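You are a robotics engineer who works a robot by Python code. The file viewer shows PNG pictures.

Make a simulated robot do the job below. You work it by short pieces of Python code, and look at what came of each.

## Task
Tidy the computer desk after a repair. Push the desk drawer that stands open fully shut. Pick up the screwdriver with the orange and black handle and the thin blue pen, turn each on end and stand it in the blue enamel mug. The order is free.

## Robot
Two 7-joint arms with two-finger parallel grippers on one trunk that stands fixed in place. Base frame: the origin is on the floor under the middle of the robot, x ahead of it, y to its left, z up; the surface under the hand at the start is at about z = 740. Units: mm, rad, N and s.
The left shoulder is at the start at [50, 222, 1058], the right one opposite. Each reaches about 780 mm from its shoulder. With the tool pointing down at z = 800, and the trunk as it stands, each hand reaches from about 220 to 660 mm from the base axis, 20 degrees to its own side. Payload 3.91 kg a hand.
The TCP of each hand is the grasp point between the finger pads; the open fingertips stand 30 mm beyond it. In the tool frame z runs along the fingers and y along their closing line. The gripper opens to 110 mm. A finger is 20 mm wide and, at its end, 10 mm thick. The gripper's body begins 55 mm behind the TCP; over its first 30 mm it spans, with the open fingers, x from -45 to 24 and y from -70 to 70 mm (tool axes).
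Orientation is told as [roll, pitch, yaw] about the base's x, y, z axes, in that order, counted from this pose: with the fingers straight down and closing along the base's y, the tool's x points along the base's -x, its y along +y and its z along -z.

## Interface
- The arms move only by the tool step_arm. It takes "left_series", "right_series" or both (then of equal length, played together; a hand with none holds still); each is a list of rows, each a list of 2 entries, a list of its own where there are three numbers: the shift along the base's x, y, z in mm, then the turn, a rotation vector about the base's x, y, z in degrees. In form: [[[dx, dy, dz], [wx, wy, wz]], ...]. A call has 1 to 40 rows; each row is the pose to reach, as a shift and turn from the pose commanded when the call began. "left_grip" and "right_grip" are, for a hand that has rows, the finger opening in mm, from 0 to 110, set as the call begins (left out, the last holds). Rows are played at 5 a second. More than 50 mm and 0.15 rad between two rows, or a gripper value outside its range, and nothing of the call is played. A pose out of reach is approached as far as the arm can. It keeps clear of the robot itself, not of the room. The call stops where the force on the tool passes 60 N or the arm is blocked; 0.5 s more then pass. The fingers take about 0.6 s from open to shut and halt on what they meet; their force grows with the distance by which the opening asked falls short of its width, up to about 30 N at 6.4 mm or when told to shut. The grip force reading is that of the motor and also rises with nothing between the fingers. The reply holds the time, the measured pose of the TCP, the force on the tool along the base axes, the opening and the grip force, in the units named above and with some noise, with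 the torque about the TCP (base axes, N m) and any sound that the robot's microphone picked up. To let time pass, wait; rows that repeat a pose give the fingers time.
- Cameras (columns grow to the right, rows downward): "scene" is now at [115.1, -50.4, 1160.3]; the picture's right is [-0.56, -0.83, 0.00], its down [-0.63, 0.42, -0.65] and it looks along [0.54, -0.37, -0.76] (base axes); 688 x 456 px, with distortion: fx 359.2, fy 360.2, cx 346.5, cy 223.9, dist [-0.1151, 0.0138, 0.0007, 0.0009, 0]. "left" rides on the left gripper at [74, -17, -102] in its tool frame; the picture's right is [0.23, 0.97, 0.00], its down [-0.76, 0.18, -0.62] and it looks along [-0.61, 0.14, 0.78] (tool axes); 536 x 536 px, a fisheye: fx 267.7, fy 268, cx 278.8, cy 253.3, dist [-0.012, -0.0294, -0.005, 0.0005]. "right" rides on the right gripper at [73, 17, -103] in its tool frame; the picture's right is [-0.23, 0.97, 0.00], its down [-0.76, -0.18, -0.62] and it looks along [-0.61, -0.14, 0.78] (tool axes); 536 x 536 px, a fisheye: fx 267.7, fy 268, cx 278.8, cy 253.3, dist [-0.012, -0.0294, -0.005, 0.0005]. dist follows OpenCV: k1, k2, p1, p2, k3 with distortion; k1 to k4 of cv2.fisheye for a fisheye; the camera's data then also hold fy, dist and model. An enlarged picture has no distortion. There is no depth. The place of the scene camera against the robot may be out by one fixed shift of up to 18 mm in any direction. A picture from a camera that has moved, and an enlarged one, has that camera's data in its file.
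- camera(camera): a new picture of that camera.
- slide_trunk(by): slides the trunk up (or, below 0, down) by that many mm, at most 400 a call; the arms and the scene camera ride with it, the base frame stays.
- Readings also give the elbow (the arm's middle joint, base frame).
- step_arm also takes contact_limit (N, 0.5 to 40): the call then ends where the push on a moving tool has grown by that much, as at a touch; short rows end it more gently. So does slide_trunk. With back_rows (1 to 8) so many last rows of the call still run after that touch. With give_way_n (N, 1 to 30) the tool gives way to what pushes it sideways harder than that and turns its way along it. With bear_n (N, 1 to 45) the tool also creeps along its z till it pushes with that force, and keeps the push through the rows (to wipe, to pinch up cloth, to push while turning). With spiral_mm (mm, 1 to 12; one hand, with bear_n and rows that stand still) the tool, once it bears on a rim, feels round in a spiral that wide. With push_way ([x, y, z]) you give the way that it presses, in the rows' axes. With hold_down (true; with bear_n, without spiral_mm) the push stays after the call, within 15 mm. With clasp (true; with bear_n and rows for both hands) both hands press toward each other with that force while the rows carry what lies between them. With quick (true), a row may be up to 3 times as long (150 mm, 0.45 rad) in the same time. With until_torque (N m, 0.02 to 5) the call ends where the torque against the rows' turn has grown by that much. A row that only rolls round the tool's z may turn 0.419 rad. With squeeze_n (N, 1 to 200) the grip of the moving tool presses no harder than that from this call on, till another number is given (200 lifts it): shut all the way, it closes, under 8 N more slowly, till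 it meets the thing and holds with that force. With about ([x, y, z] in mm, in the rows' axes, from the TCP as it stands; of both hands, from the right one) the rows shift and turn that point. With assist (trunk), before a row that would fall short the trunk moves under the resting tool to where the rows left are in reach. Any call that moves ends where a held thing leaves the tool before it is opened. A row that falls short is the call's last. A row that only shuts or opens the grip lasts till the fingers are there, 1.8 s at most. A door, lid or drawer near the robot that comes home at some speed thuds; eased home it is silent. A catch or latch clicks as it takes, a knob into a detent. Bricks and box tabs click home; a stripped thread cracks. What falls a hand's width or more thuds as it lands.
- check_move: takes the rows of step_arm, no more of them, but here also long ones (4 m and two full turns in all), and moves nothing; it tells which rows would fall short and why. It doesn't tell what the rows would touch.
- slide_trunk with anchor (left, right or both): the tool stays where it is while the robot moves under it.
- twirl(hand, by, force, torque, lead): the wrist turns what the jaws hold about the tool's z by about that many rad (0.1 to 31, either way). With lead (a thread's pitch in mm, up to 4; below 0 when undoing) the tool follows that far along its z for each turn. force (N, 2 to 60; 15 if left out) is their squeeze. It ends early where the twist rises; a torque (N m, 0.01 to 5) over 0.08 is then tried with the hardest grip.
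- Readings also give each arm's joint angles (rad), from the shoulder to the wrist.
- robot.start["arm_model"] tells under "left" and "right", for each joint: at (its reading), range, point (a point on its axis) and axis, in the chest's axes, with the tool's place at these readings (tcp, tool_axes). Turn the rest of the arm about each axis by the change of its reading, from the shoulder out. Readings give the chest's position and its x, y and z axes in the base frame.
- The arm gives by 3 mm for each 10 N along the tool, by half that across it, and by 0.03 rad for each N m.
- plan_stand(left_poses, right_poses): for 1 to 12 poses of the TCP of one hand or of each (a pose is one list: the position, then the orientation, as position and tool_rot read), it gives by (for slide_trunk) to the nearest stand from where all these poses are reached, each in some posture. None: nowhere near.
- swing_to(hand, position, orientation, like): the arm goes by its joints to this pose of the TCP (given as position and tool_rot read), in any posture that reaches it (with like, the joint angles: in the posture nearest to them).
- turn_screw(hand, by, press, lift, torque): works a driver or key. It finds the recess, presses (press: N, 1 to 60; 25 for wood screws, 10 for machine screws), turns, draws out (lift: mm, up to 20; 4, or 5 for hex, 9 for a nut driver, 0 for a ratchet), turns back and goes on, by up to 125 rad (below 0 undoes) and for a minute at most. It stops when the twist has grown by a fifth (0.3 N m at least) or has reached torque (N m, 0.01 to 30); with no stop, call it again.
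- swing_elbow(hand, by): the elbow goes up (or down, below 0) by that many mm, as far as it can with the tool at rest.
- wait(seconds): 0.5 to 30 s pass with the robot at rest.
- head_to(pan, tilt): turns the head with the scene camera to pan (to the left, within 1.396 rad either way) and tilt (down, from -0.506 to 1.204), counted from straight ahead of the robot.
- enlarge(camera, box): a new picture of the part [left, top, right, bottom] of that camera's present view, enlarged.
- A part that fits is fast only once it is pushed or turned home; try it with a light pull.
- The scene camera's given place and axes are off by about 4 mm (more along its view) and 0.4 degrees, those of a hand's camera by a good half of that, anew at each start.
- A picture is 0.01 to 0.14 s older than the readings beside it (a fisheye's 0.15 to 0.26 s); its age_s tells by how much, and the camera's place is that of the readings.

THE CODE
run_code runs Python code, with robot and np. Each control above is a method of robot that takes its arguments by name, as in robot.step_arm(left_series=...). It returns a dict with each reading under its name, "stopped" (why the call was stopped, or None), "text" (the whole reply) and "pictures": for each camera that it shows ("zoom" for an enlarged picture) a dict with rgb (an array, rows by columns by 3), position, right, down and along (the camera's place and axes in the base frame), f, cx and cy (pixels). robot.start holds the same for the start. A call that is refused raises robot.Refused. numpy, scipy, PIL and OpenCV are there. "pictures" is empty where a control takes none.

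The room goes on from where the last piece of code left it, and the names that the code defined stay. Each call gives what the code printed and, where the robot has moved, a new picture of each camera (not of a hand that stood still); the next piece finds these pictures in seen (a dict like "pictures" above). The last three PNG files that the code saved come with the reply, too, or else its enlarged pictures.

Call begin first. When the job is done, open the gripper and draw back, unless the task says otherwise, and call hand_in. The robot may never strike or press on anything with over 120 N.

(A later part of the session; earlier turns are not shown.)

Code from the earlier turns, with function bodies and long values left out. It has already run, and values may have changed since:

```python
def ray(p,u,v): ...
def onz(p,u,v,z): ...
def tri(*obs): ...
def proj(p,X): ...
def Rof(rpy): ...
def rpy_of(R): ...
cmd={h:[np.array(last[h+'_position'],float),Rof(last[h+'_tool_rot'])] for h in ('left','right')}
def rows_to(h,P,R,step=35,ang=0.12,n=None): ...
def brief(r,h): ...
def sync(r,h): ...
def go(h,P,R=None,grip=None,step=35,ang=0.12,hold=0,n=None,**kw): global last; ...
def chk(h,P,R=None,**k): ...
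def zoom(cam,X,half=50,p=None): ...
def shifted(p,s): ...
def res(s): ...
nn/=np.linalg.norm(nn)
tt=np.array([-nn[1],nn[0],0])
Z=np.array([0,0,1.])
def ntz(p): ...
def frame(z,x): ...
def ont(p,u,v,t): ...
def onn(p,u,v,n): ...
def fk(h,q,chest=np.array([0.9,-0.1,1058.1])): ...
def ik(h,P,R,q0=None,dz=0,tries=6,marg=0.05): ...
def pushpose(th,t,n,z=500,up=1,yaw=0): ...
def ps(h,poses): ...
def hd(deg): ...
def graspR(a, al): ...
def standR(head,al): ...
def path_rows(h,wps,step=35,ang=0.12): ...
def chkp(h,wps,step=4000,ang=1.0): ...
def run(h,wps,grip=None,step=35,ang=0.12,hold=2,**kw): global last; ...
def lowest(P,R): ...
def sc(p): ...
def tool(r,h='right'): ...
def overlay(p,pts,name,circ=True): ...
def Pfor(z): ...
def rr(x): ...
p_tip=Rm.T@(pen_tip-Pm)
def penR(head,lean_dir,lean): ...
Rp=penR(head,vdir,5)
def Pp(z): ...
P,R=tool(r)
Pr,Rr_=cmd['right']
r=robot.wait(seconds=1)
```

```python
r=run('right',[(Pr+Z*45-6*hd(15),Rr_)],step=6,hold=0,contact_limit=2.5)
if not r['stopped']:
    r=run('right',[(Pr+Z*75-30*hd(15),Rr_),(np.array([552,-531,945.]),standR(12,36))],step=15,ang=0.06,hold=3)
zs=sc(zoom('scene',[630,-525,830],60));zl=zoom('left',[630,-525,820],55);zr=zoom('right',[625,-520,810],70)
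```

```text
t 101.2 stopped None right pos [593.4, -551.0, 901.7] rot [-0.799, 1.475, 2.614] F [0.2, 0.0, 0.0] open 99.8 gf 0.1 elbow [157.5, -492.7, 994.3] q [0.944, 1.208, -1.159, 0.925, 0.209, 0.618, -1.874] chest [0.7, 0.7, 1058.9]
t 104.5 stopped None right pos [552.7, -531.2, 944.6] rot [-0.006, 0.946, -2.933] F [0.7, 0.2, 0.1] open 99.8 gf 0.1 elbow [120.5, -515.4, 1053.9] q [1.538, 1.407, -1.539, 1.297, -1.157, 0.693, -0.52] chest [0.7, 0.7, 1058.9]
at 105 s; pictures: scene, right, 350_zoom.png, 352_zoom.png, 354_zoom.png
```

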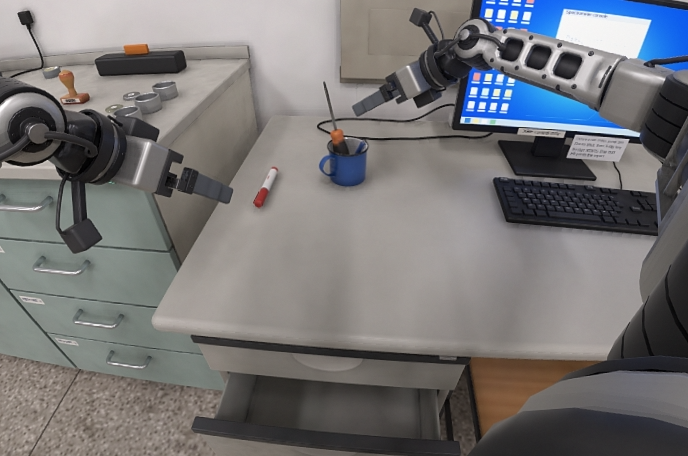

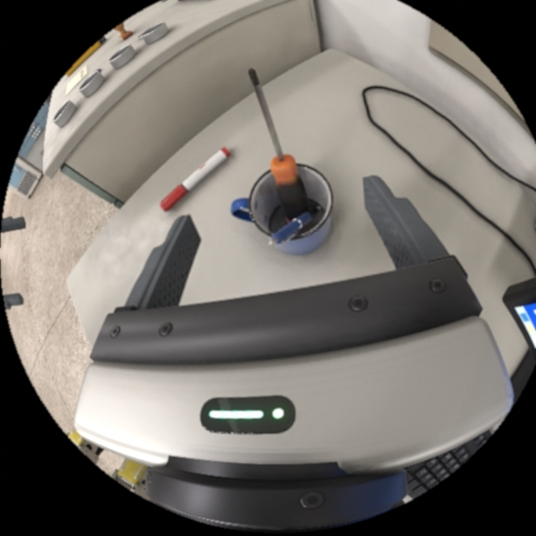

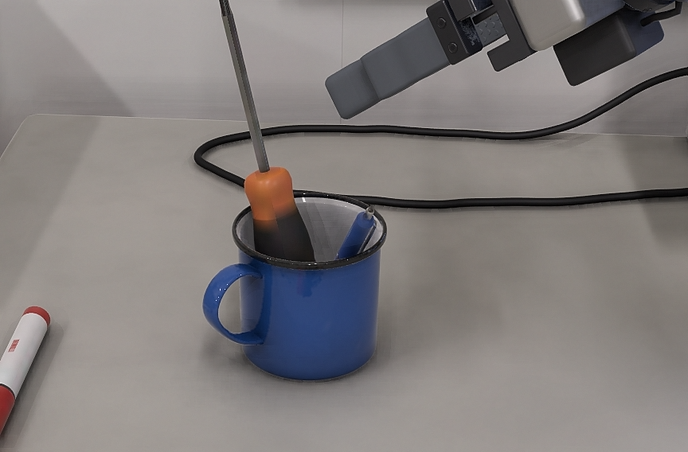

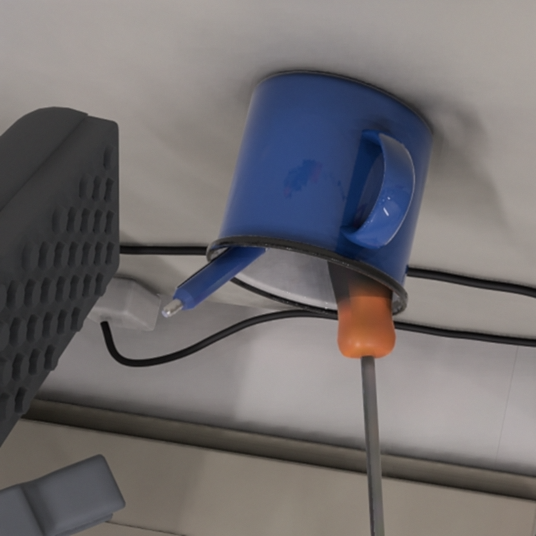

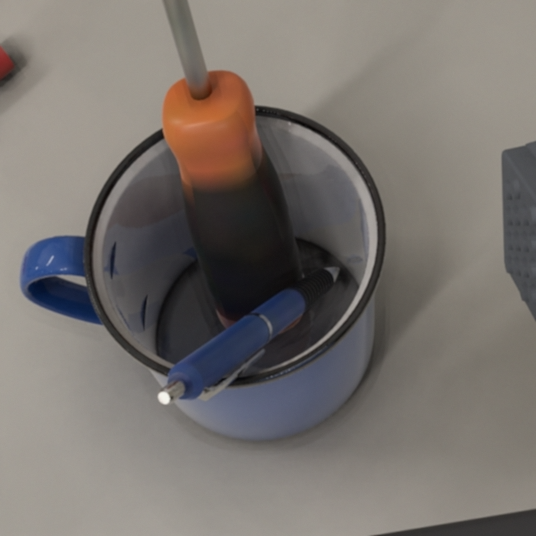

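```python
pe,e=tri((zr,164,398),(zl,165,314),(zs,371,211));print('pen end',pe,e)
pt=onz(zr,339,268,744);print('pen tip',pt,np.linalg.norm(pe-pt),'lean',np.degrees(np.arccos((pe-pt)[2]/np.linalg.norm(pe-pt))))
nk,e=tri((zr,200,92),(zl,367,356),(zs,264,170));print('neck',nk,e)
st,e=tri((seen['right'],251,70),(sc(seen['scene']),324,82));print('sd tip',st,e,np.degrees(np.arccos((st-nk)[2]/np.linalg.norm(st-nk))))
```

```text
pen end [ 574.56 -506.04  852.98] [3.7, 2.5, 1.3]
pen tip [ 661.38 -539.4   744.  ] 143.2730289556487 lean 40.475934107010254
neck [ 664.21 -506.44  844.26] [3.4, 2.9, 0.5]
sd tip [ 689.48 -498.54  942.37] [1.5, 1.5] 15.09990980717273
at 105 s; pictures: none, as the robot has not moved
```

```python
RL=Rof([0,0.0,-0.6]);PL=np.array([450,130,960.])
chkp('left',[(PL,RL)],step=50,ang=0.15)
r=run('left',[(np.array([500,-40,980.]),Rof([0,-0.4,-0.7])),(PL,RL)],hold=1)
r=run('right',[([480,-480,960],standR(15,60)),([400,-400,930],Rof([0,0,-2.4]))],hold=1)
r=robot.head_to(pan=-0.55,tilt=1.0)
for up,t,yaw in ((-1,120,0),(-1,150,20),(1,120,0),(1,150,20)):
    P0,R0_=pushpose(15,t,305,760,up,yaw)
    mid=(np.array([340,-260,880.]),Rof([0,0,-1.5 if up<0 else -3.1]))
    w=[mid,(P0,R0_),pushpose(22,t,312,505,up,yaw),pushpose(35,t,380,505,up,yaw),pushpose(45 if up<0 else 55,t,442,505,up,yaw)]
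    print(up,t,yaw);chkp('right',w,step=50,ang=0.2)
```

```text
7 every row is in reach
t 107.3 stopped None left pos [450.0, 128.6, 961.2] rot [-0.002, -0.004, -0.596] F [-0.2, 0.3, -0.5] open 110.0 gf 0.1 elbow [297.0, 373.0, 1134.6] q [1.88, 0.595, -1.676, 1.677, -1.311, 1.611, -2.663] chest [0.9, -0.1, 1056.0]
t 109.7 stopped None right pos [399.1, -400.1, 929.0] rot [0.006, 0.001, -2.402] F [0.8, 0.3, -0.1] open 99.8 gf 0.1 elbow [134.4, -506.8, 1072.6] q [1.703, 1.347, -1.532, 1.801, -1.51, 1.724, -0.283] chest [1.2, -1.0, 1061.0]
-1 120 0
19 every row is in reach
-1 150 20
21 every row is in reach
1 120 0
19 every row is in reach
1 150 20
18 right hand would fall short: row 18 (row 18: joint 3, 5 at its end (1 is at the shoulder); short by 19.0 mm and 0.122 rad; another posture of the arm reaches the last pose; with assist the robot looks for a place from which the rows are in reach)
at 111 s; pictures: scene, right, left
```

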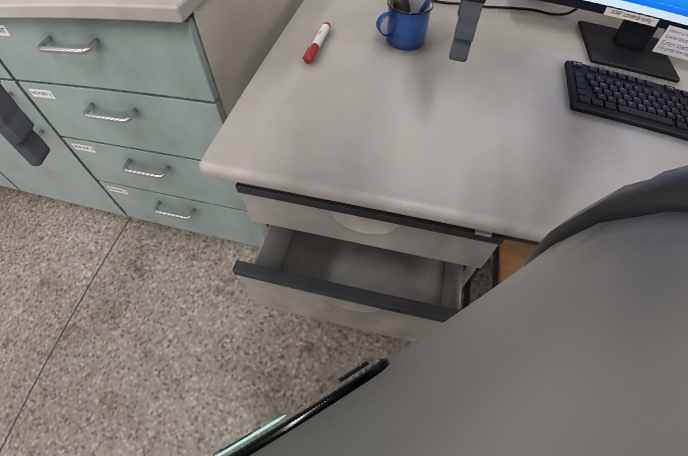

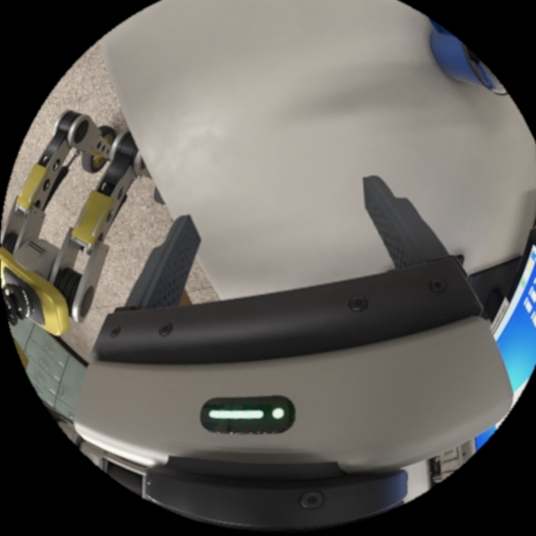

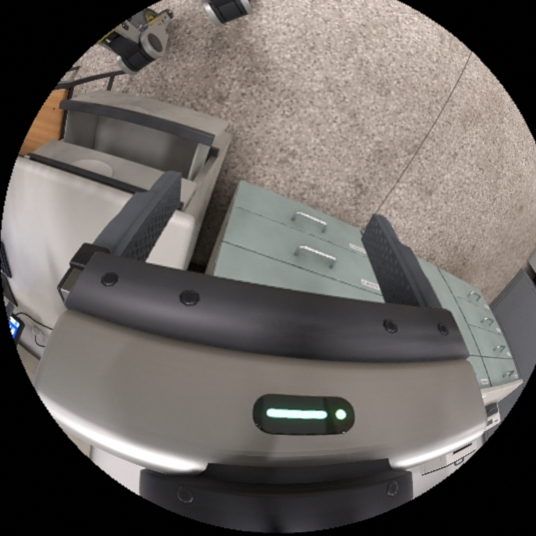

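```python
up,t,yaw=-1,130,0
r=run('right',[(np.array([340,-260,880.]),Rof([0,0,-1.5])),pushpose(18,t,300,770,up,yaw)],grip=0,step=25,ang=0.09,hold=2,squeeze_n=10)
zr=zoom('right',nn*335+tt*90+Z*490,90)
zl=zoom('left',nn*360+tt*120+Z*490,80)
```

```text
t 115.6 stopped None right pos [298.7, -116.2, 798.5] rot [0.0, -0.313, -0.794] F [-0.5, -0.3, 0.0] open 30.9 gf 0.1 elbow [320.4, -349.4, 1043.6] q [1.546, 0.499, -1.874, 2.335, -1.951, 1.641, -0.471] chest [-0.3, -0.3, 1056.4]
at 116 s; pictures: scene, right, 367_zoom.png, 369_zoom.png
```

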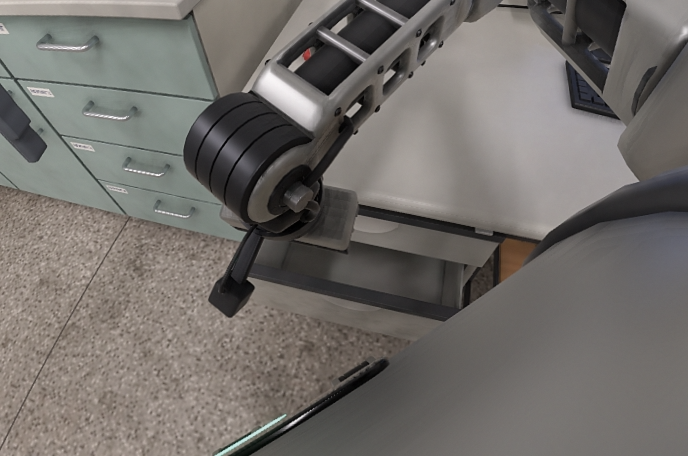

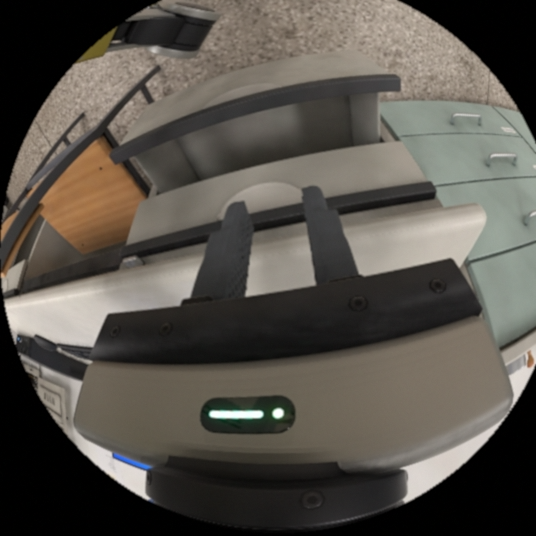

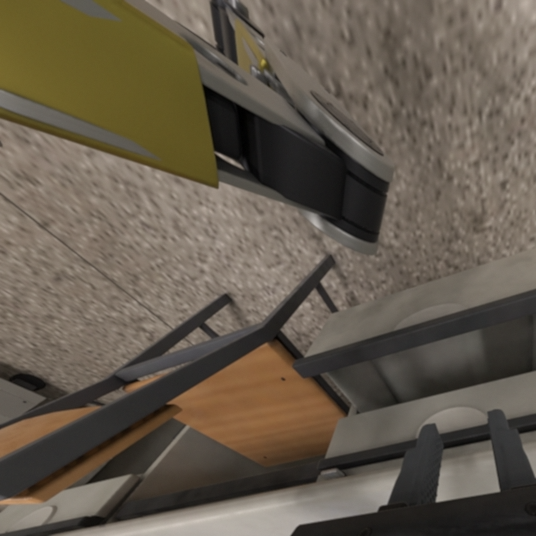

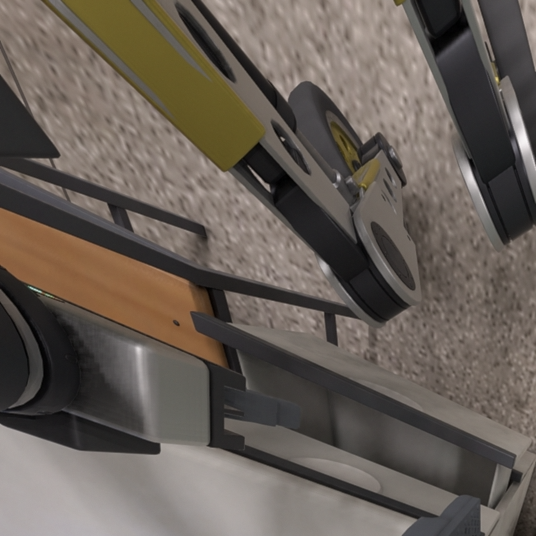

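```python
def clear(r):
    pts=fk('right',r['right_joint angles'],np.array(r['chest position']))[2]
    E,W=ntz(pts[3]),ntz(pts[5]);best=1e9
    for s in np.linspace(0,1,30):
        p=E+(W-E)*s
        dn=max(0,388-p[0]);dz=max(0,p[2]-740,700-p[2]);best=min(best,np.hypot(dn,dz))
    P,R=tool(r)
    print('elbow',E,'wrist',W,'axis-to-desk',round(best),'tip',ntz(P+30*R[:,2]))
print('strip',ntz(tri((zr,294,364),(zl,191,314))[0]))
r=run('right',[pushpose(20,t,302,640,up,yaw)],grip=0,step=20,hold=1,squeeze_n=200);clear(r)
r=run('right',[pushpose(22,t,308,560,up,yaw)],step=15,hold=2);clear(r)
```

```text
strip [ 314.7  -105.76  568.07]
t 119.0 stopped None right pos [297.6, -117.2, 666.6] rot [0.001, -0.347, -0.796] F [0.0, 0.0, -1.0] open 0.0 gf 23.3 elbow [317.8, -328.1, 965.6] q [1.279, 0.41, -2.11, 2.089, -2.328, 1.492, -0.429] chest [-0.3, -0.4, 1056.4]
elbow [452.73  -4.31 966.16] wrist [226.99 129.41 845.73] axis-to-desk 169 tip [302.6  129.63 638.39]
t 120.7 stopped None right pos [302.0, -120.6, 585.3] rot [0.004, -0.382, -0.798] F [0.4, -0.4, -0.2] open 0.0 gf 23.3 elbow [304.1, -305.2, 923.0] q [1.122, 0.34, -2.196, 1.838, -2.473, 1.372, -0.429] chest [-0.3, -0.4, 1056.4]
elbow [430.52   0.15 921.84] wrist [227.06 128.94 762.6 ] axis-to-desk 117 tip [309.09 130.44 557.46]
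at 121 s; pictures: scene, right
```

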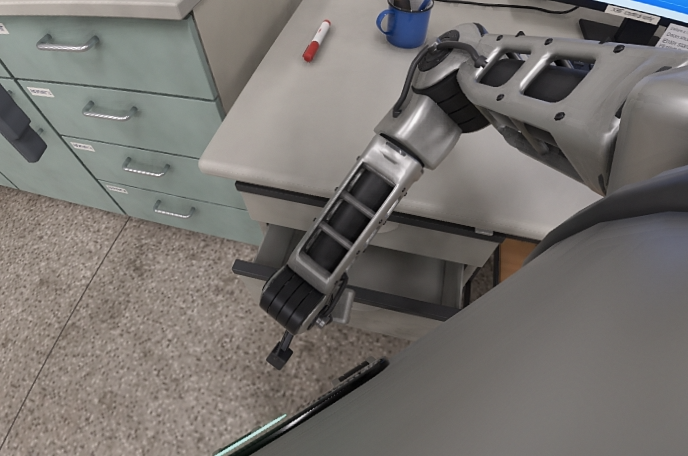

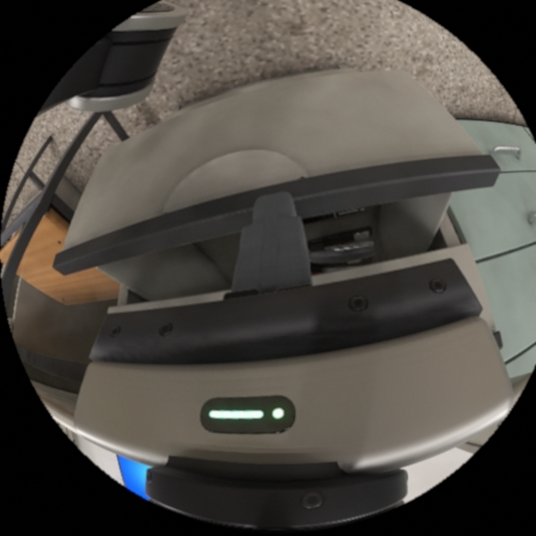

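```python
pr=seen['right']
za=robot.enlarge(camera='right',box=[290,170,410,290])['pictures']['zoom']
zb=robot.enlarge(camera='right',box=[430,120,530,220])['pictures']['zoom']
for u,v in [(55,257),(150,212),(260,186),(400,164),(493,157)]:
    print([ntz(onz(pr,u,v,z)) for z in (510,520)])
print(ntz(ont(pr,493,157,317)),ntz(ont(pr,498,172,317)),ntz(ont(pr,493,186,317)))
```

```text
[array([ 341.13, -165.59,  510.  ]), array([ 330.72, -143.83,  520.  ])]
[array([327.49,  16.81, 510.  ]), array([318.02,  25.88, 520.  ])]
[array([332.21, 114.  , 510.  ]), array([322.42, 116.31, 520.  ])]
[array([335.62, 224.55, 510.  ]), array([325.59, 219.16, 520.  ])]
[array([336.02, 329.94, 510.  ]), array([325.96, 317.22, 520.  ])]
[325.79 317.   520.17] [332.05 317.   532.36] [348.97 317.   533.81]
at 121 s; pictures: 374_zoom.png, 375_zoom.png
```

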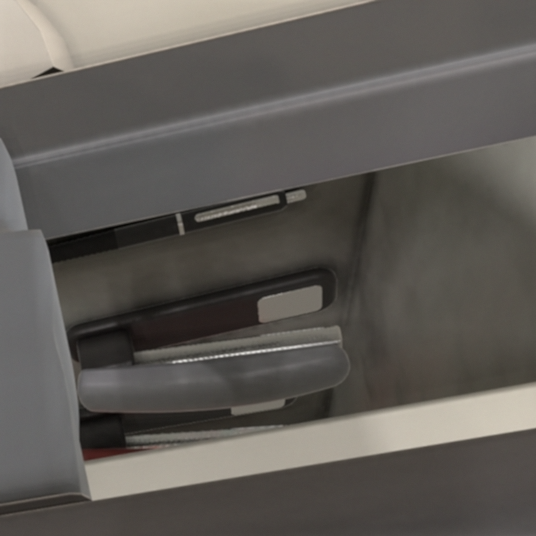

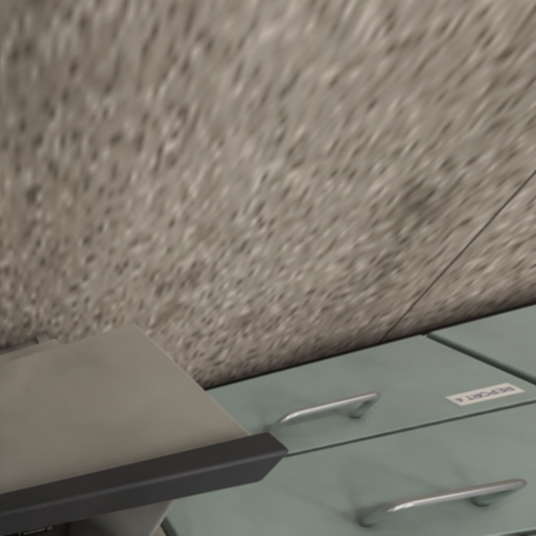

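```python
t=168;yaw=8;zp=495
chkp('right',[pushpose(28,t,306,zp,up,yaw),pushpose(33,t,340,zp,up,yaw),pushpose(45,t,400,zp,up,yaw),pushpose(48,t,445,zp,up,yaw)],step=25,ang=0.1)
r=run('right',[pushpose(25,t-15,305,535,up,4),pushpose(28,t,306,zp,up,yaw)],step=8,ang=0.04,hold=1,contact_limit=5);clear(r)
```

```text
11 every row is in reach
t 124.3 stopped None right pos [324.2, -92.3, 519.9] rot [0.001, -0.488, -0.652] F [0.4, 0.6, -0.8] open 0.0 gf 23.7 elbow [289.4, -246.8, 882.9] q [0.99, 0.138, -2.265, 1.482, -2.571, 1.285, -0.52] chest [-0.3, -0.4, 1056.4]
elbow [381.03  32.94 882.86] wrist [204.78 154.39 689.15] axis-to-desk 101 tip [307.27 168.06 493.4 ]
at 124 s; pictures: scene, right
```

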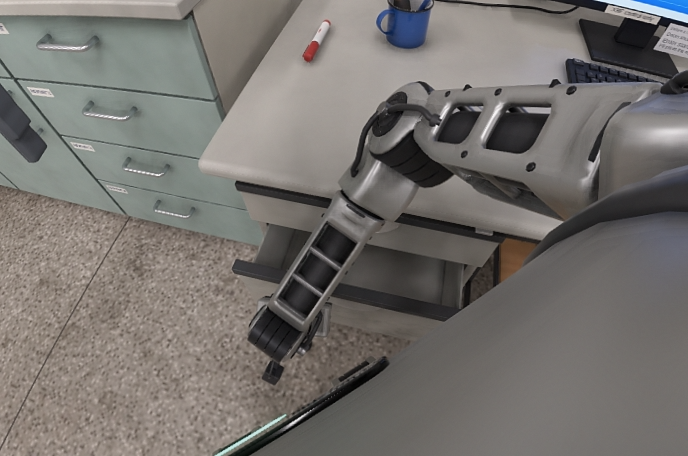

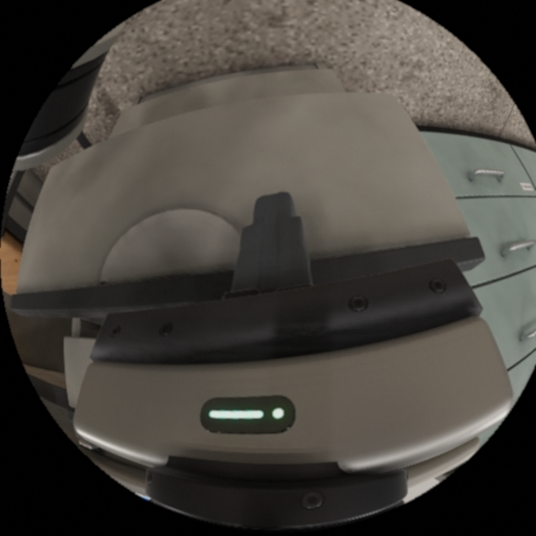

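```python
r=run('right',[pushpose(33,t,325,zp,up,yaw),pushpose(37,t,350,zp,up,yaw)],step=5,ang=0.03,hold=1,contact_limit=22);clear(r)
if not r['stopped']:
    r=run('right',[pushpose(43,t,390,zp,up,yaw)],step=5,ang=0.03,hold=1,contact_limit=22);clear(r)
```

```text
t 126.5 stopped None right pos [349.8, -118.7, 517.2] rot [0.004, -0.638, -0.657] F [-2.0, 2.6, -0.3] open 0.0 gf 23.2 elbow [287.8, -244.5, 878.2] q [0.983, 0.133, -2.314, 1.412, -2.642, 1.339, -0.487] chest [-0.3, -0.3, 1056.4]
elbow [379.23  32.46 880.54] wrist [219.   149.94 671.1 ] axis-to-desk 92 tip [347.8  168.28 493.1 ]
t 128.6 stopped None right pos [376.1, -146.0, 515.4] rot [-0.001, -0.747, -0.651] F [-1.5, 2.1, -1.9] open 0.0 gf 23.6 elbow [287.1, -250.1, 880.1] q [0.983, 0.14, -2.354, 1.339, -2.69, 1.346, -0.482] chest [-0.2, -0.4, 1056.4]
elbow [380.87  30.24 880.2 ] wrist [241.32 147.25 656.2 ] axis-to-desk 80 tip [388.2  168.16 493.39]
at 129 s; pictures: scene, right
```

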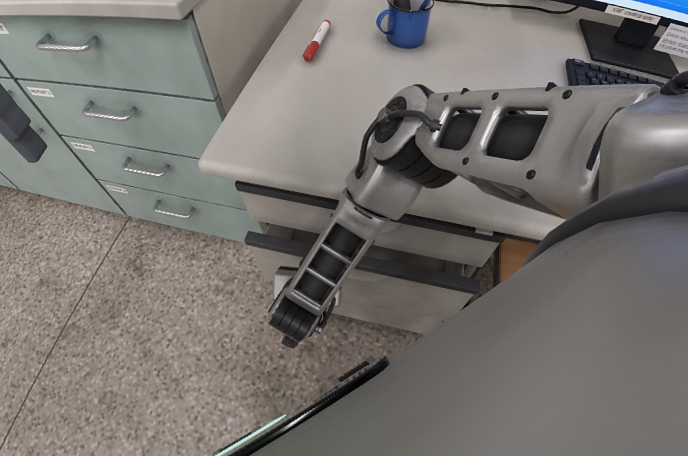

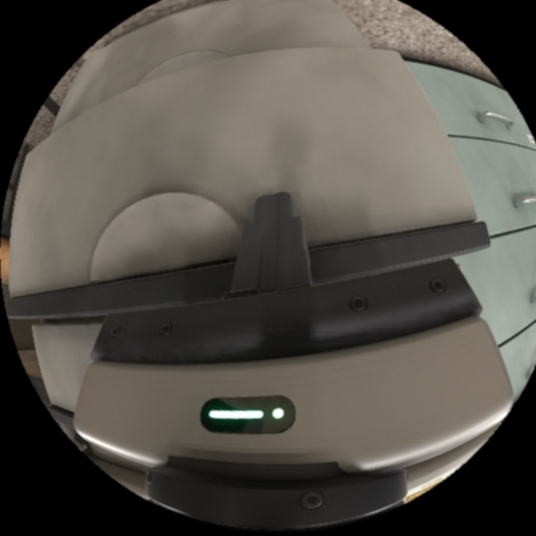

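```python
r=run('right',[pushpose(47,t,415,zp,up,yaw)],step=4,ang=0.03,hold=1,contact_limit=12);clear(r)
if not r['stopped']:
    r=run('right',[pushpose(48,t,448,zp,up,yaw)],step=1.5,ang=0.03,hold=1,contact_limit=10);clear(r)
```

```text
t 130.2 stopped None right pos [393.8, -162.3, 514.3] rot [-0.002, -0.816, -0.653] F [-2.3, 2.9, 0.7] open 0.0 gf 23.3 elbow [286.6, -247.5, 877.0] q [0.972, 0.136, -2.375, 1.272, -2.719, 1.349, -0.475] chest [-0.3, -0.3, 1056.4]
elbow [378.64  29.4  877.3 ] wrist [254.43 147.03 644.76] axis-to-desk 73 tip [413.7  169.45 493.75]
SYNC t: 133.4
left_position: [450.1, 128.2, 961.4]
left_tool_rot: [-0.002, -0.004, -0.596]
left_wrist_force: [-0.6, -0.1, 0.2]
left_moment: [0.04, -0.03, 0.0]
left_opening: 110.0
left_grasp_force: 0.1
left_joint angles: [1.892, 0.593, -1.689, 1.676, -1.304, 1.602, -2.667]
left_elbow: [297.4, 370.9, 1135.0]
right_position: [401.8, -170.9, 515.0]
right_tool_rot: [0.002, -0.819, -0.65]
right_wrist_force: [-1.5, 1.9, -2.0]
right_moment: [0.02, 0.05, -0.02]
right_opening: 0.0
right_grasp_force: 23.3
right_joint angles: [0.983, 0.154, -2.381, 1.267, -2.728, 1.321, -0.48]
right_elbow: [289.3, -257.0, 879.2]
right joints allow a turn about the tool's z of: [3.491, -2.618]
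trunk travel left (down, up): [-298.0, 184.0]
chest position: [-0.3, -0.4, 1056.4]
chest axes: [[1.0, 0.0, 0.0], [0.0, 1.0, 0.0], [0.0, 0.0, 1.0]]
head pan, tilt: [-0.548, 1.0]
stopped in row 14 (right hand): the force on the tool changed by as much as was asked; the commanded pose now lies on the row's line, as far along as the tool got
elbow [383.6   26.56 880.15] wrist [266.21 145.34 644.67] axis-to-desk 67 tip [425.48 169.3  494.51]
at 133 s; pictures: scene, right
```

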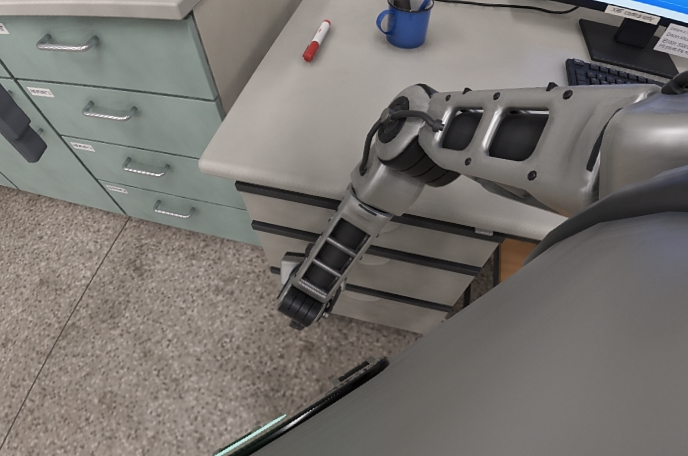

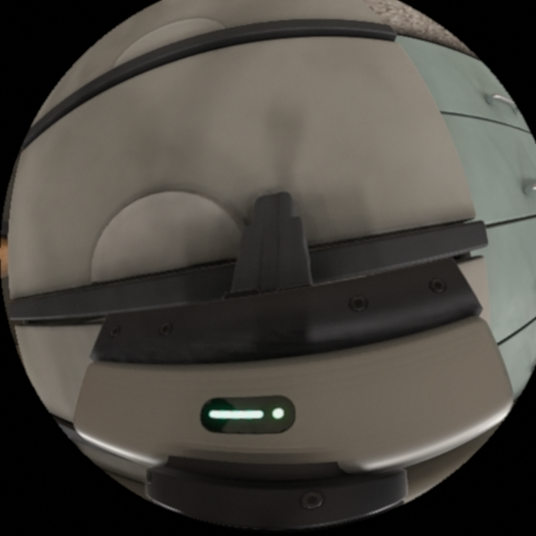

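```python
Pq,Rq=cmd['right']
for i in range(1,6):
    r=run('right',[(Pq+nn*1.3*i,Rq)],hold=3)
    F=np.array(r['right_wrist_force']);P,R=tool(r);print('   n',ntz(P+30*R[:,2]),'Fn',F@nn)
    if r['stopped'] or -F@nn>17: break
```

```text
t 134.3 stopped None right pos [401.7, -171.1, 515.2] rot [0.006, -0.821, -0.652] F [-1.8, 3.2, -2.9] open 0.0 gf 23.7 elbow [289.4, -253.7, 878.3] q [0.983, 0.155, -2.382, 1.269, -2.731, 1.325, -0.476] chest [-0.3, -0.4, 1056.4]
   n [425.58 169.17 494.76] Fn -3.5424463763669047
t 135.2 stopped None right pos [401.7, -171.1, 515.2] rot [0.006, -0.821, -0.652] F [-3.7, 4.1, 0.8] open 0.0 gf 22.9 elbow [289.4, -253.7, 878.3] q [0.983, 0.154, -2.382, 1.267, -2.731, 1.325, -0.476] chest [-0.4, -0.3, 1056.4]
   n [425.58 169.17 494.76] Fn -5.517295222999906
t 136.1 stopped None right pos [401.7, -171.1, 515.2] rot [0.004, -0.82, -0.652] F [-5.1, 3.8, 0.9] open 0.0 gf 23.6 elbow [289.4, -253.7, 878.3] q [0.983, 0.154, -2.382, 1.267, -2.73, 1.323, -0.478] chest [-0.5, -0.3, 1056.4]
   n [425.57 169.11 494.73] Fn -6.286592160521482
SYNC t: 137.0
left_position: [449.9, 128.4, 961.5]
left_tool_rot: [-0.002, -0.004, -0.596]
left_wrist_force: [0.5, 0.6, 0.1]
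left_mean force: [-0.08, -0.06, 0.16]
left_moment: [0.01, 0.01, 0.01]
left_opening: 110.0
left_grasp_force: 0.1
left_joint angles: [1.892, 0.593, -1.689, 1.676, -1.304, 1.602, -2.667]
left_elbow: [297.4, 370.9, 1135.0]
right_position: [401.7, -171.2, 515.3]
right_tool_rot: [0.006, -0.819, -0.652]
right_wrist_force: [-5.8, 7.0, 0.9]
right_mean force: [-6.18, 6.28, 1.37]
right_moment: [0.04, 0.08, -0.07]
right_opening: 0.0
right_grasp_force: 23.4
right_joint angles: [0.984, 0.157, -2.382, 1.271, -2.731, 1.321, -0.476]
right_elbow: [290.5, -255.1, 878.7]
right joints allow a turn about the tool's z of: [3.491, -2.618]
trunk travel left (down, up): [-298.0, 184.0]
chest position: [-0.5, -0.2, 1056.4]
chest axes: [[1.0, 0.0, 0.0003], [0.0, 1.0, -0.0003], [-0.0003, 0.0003, 1.0]]
head pan, tilt: [-0.548, 1.0]
   n [425.61 169.1  494.81] Fn -9.056741221295352
SYNC t: 137.9
left_position: [449.5, 128.6, 961.6]
left_tool_rot: [-0.002, -0.006, -0.596]
left_wrist_force: [-0.2, 0.4, 0.0]
left_mean force: [-0.47, -0.34, -0.26]
left_moment: [0.02, 0.01, 0.02]
left_opening: 110.0
left_grasp_force: 0.1
left_joint angles: [1.892, 0.593, -1.689, 1.676, -1.304, 1.602, -2.667]
left_elbow: [297.4, 370.9, 1135.0]
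right_position: [402.1, -171.1, 515.5]
right_tool_rot: [-0.006, -0.811, -0.652]
right_wrist_force: [-13.8, 12.1, 4.4]
right_mean force: [-14.37, 11.97, 4.71]
right_moment: [0.06, 0.09, -0.09]
right_opening: 0.0
right_grasp_force: 23.5
right_joint angles: [0.988, 0.157, -2.379, 1.267, -2.717, 1.314, -0.487]
right_elbow: [289.3, -253.4, 878.1]
right joints allow a turn about the tool's z of: [3.491, -2.618]
trunk travel left (down, up): [-298.0, 184.0]
chest position: [0.5, 0.6, 1055.8]
chest axes: [[1.0, 0.0, 0.0008], [0.0, 1.0, -0.0006], [-0.0008, 0.0006, 1.0]]
head pan, tilt: [-0.548, 1.0]
   n [425.71 169.07 494.84] Fn -18.30510658875443
at 138 s; pictures: scene
```

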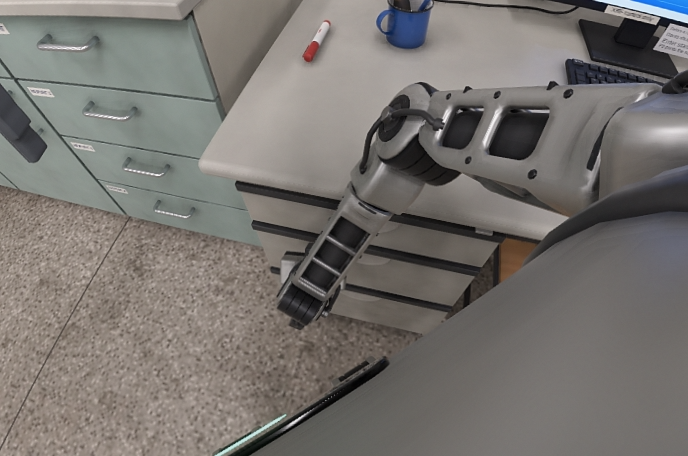

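```python
r=run('right',[pushpose(45,t,395,zp,up,yaw)],step=8,ang=0.04,hold=1);clear(r)
r=run('right',[pushpose(33,t,330,zp+15,up,yaw),pushpose(24,140,305,580,up,3)],step=15,ang=0.05,hold=2);clear(r)
zl=zoom('left',nn*432+tt*250+Z*500,50)
zr=zoom('right',nn*432+tt*300+Z*500,60)
```

```text
SYNC t: 139.3
left_position: [450.1, 128.2, 961.5]
left_tool_rot: [-0.002, -0.004, -0.596]
left_wrist_force: [-0.1, 0.0, -0.3]
left_moment: [0.03, 0.0, 0.0]
left_opening: 110.0
left_grasp_force: 0.1
left_joint angles: [1.892, 0.593, -1.689, 1.676, -1.304, 1.602, -2.667]
left_elbow: [297.4, 370.9, 1135.0]
right_position: [387.1, -159.1, 515.3]
right_tool_rot: [-0.002, -0.803, -0.652]
right_wrist_force: [-0.3, -0.5, 0.1]
right_moment: [0.0, 0.0, 0.01]
right_opening: 0.0
right_grasp_force: 23.4
right_joint angles: [0.974, 0.138, -2.372, 1.297, -2.716, 1.356, -0.471]
right_elbow: [286.1, -252.2, 878.1]
right joints allow a turn about the tool's z of: [3.491, -2.618]
trunk travel left (down, up): [-298.0, 184.0]
chest position: [0.0, 0.1, 1056.2]
chest axes: [[1.0, 0.0, 0.0], [0.0, 1.0, 0.0], [0.0, 0.0, 1.0]]
head pan, tilt: [-0.548, 1.0]
elbow [379.2   29.75 877.63] wrist [249.2  145.75 647.46] axis-to-desk 75 tip [406.45 166.91 494.46]
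t 142.0 stopped None right pos [305.1, -110.9, 607.5] rot [0.007, -0.421, -0.74] F [-0.2, -0.2, 0.7] open 0.0 gf 23.9 elbow [309.9, -297.8, 933.4] q [1.162, 0.312, -2.19, 1.89, -2.47, 1.44, -0.445] chest [0.0, 0.1, 1056.2]
elbow [429.72  11.6  931.04] wrist [215.69 134.52 781.3 ] axis-to-desk 133 tip [305.41 140.25 580.12]
at 142 s; pictures: scene, right, 394_zoom.png, 396_zoom.png
```

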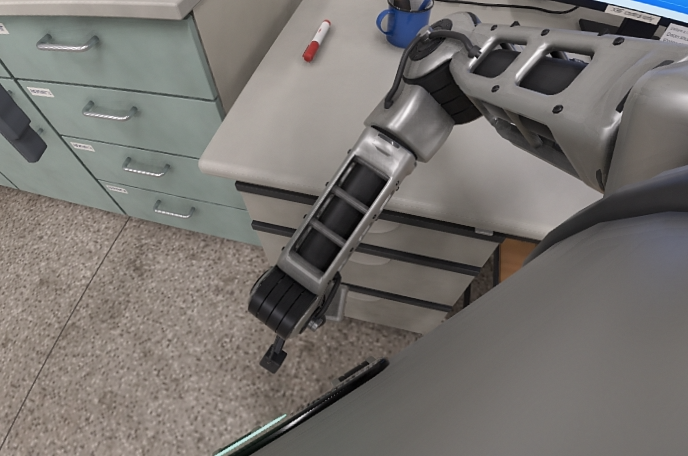

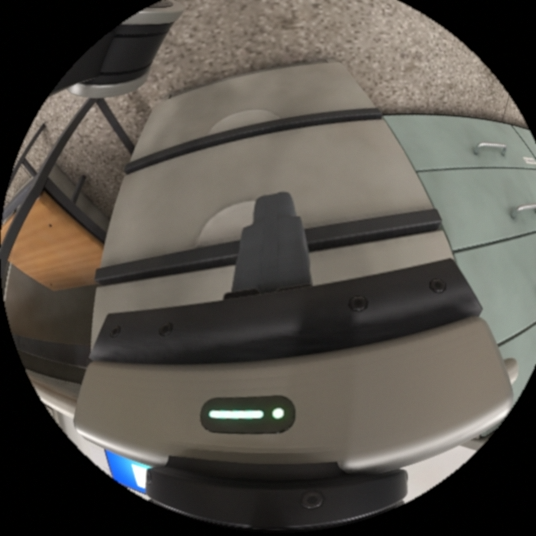

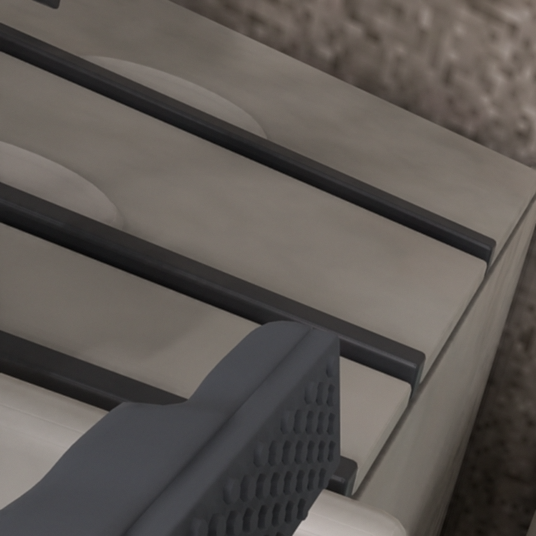

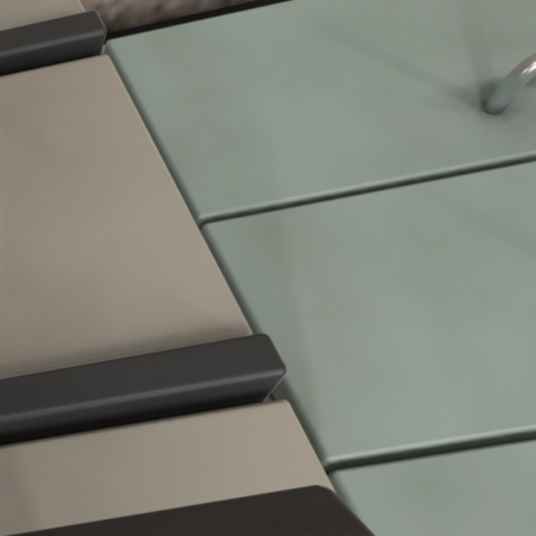

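```python
r=run('right',[pushpose(18,130,300,800,up,0),(np.array([320,-260,930.]),Rof([0,0,-0.9])),(np.array([280,-380,1020.]),Rof([0,0,-0.9]))],step=25,ang=0.09,hold=1)
r=run('right',[cmd['right']],grip=110,hold=3)
r=robot.head_to(pan=-0.592,tilt=0.857)
r=robot.wait(seconds=3);print(r['text'][-300:])
e1=robot.enlarge(camera='scene',box=[270,0,450,140])
e2=robot.enlarge(camera='scene',box=[200,220,520,430])
```

```text
SYNC t: 147.2
left_position: [450.1, 128.2, 961.4]
left_tool_rot: [-0.002, -0.004, -0.596]
left_wrist_force: [0.0, -0.3, -0.4]
left_moment: [0.01, 0.01, 0.01]
left_opening: 110.0
left_grasp_force: 0.0
left_joint angles: [1.892, 0.593, -1.689, 1.676, -1.304, 1.602, -2.667]
left_elbow: [297.4, 370.9, 1135.0]
right_position: [284.5, -368.6, 1011.3]
right_tool_rot: [0.003, 0.0, -0.902]
right_wrist_force: [-0.7, -0.2, -1.2]
right_moment: [0.02, -0.02, -0.04]
right_opening: 0.0
right_grasp_force: 23.1
right_joint angles: [1.883, 1.543, -1.323, 2.157, -1.229, 2.021, -1.541]
right_elbow: [76.9, -521.2, 1069.7]
right hand out of reach, approached as far as the arm can: row 24 (row 24: joint 6 at its end (1 is at the shoulder); short by 14.0 mm and 0.0 rad)
right joints allow a turn about the tool's z of: [4.538, -1.396]
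trunk travel left (down, up): [-298.0, 184.0]
chest position: [0.0, 0.1, 1056.2]
chest axes: [[1.0, 0.0, 0.0], [0.0, 1.0, 0.0001], [0.0, -0.0001, 1.0]]
head pan, tilt: [-0.548, 1.0]
t 148.7 stopped None right pos [284.7, -368.1, 1011.5] rot [0.001, -0.001, -0.902] F [0.1, -0.1, 0.2] open 110.0 gf 0.1 elbow [76.6, -521.2, 1070.4] q [1.883, 1.541, -1.321, 2.159, -1.229, 2.021, -1.539] chest [0.0, 0.1, 1056.2]
asp_force: 0.0
right_joint angles: [1.883, 1.541, -1.321, 2.159, -1.229, 2.021, -1.539]
right_elbow: [76.6, -521.2, 1070.4]
trunk travel left (down, up): [-298.0, 185.0]
chest position: [0.0, 0.1, 1056.2]
chest axes: [[1.0, 0.0, 0.0], [0.0, 1.0, 0.0], [0.0, 0.0, 1.0]]
head pan, tilt: [-0.592, 0.857]
at 153 s; pictures: scene, right, 402_zoom.png, 403_zoom.png
```

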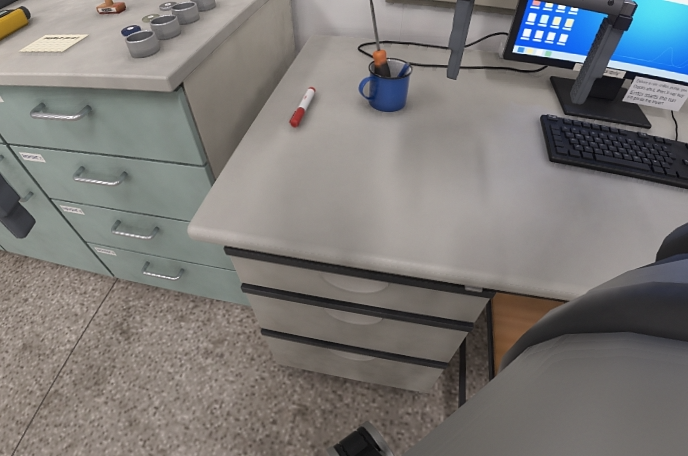

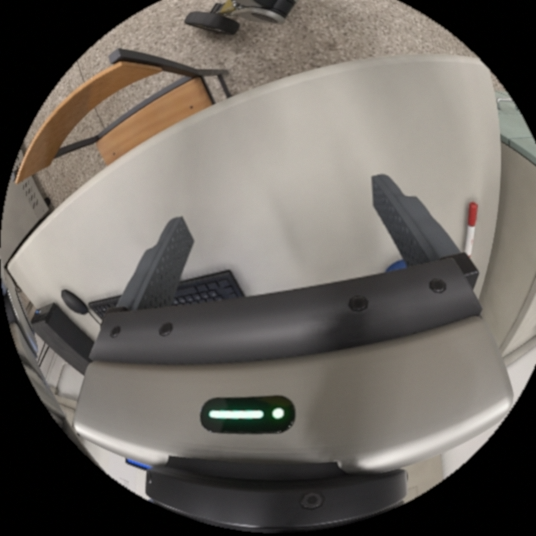

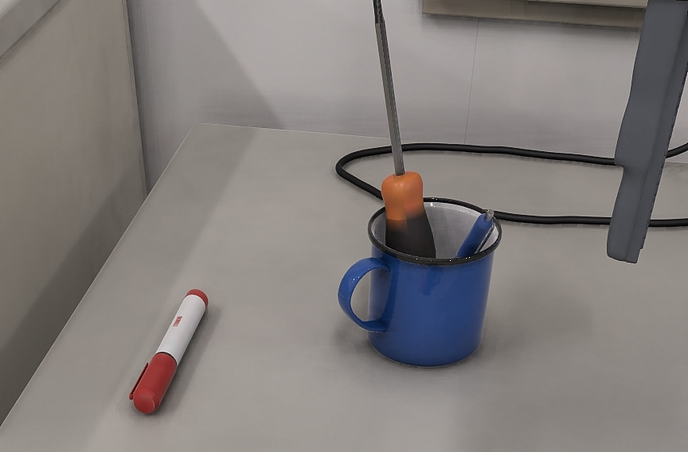

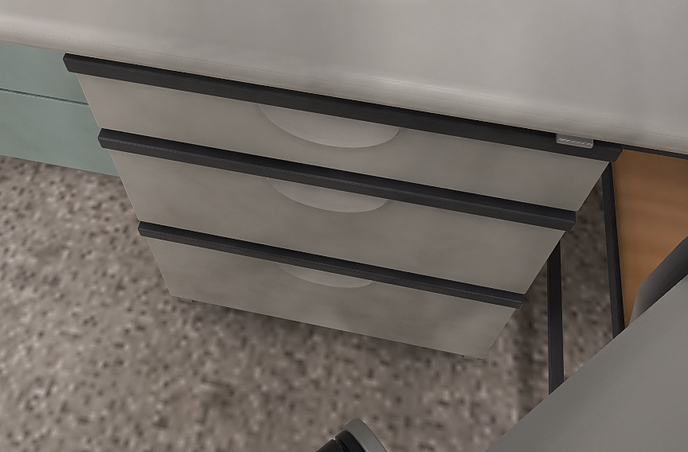

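Request:
hand_in()

```text
Handed in.
```

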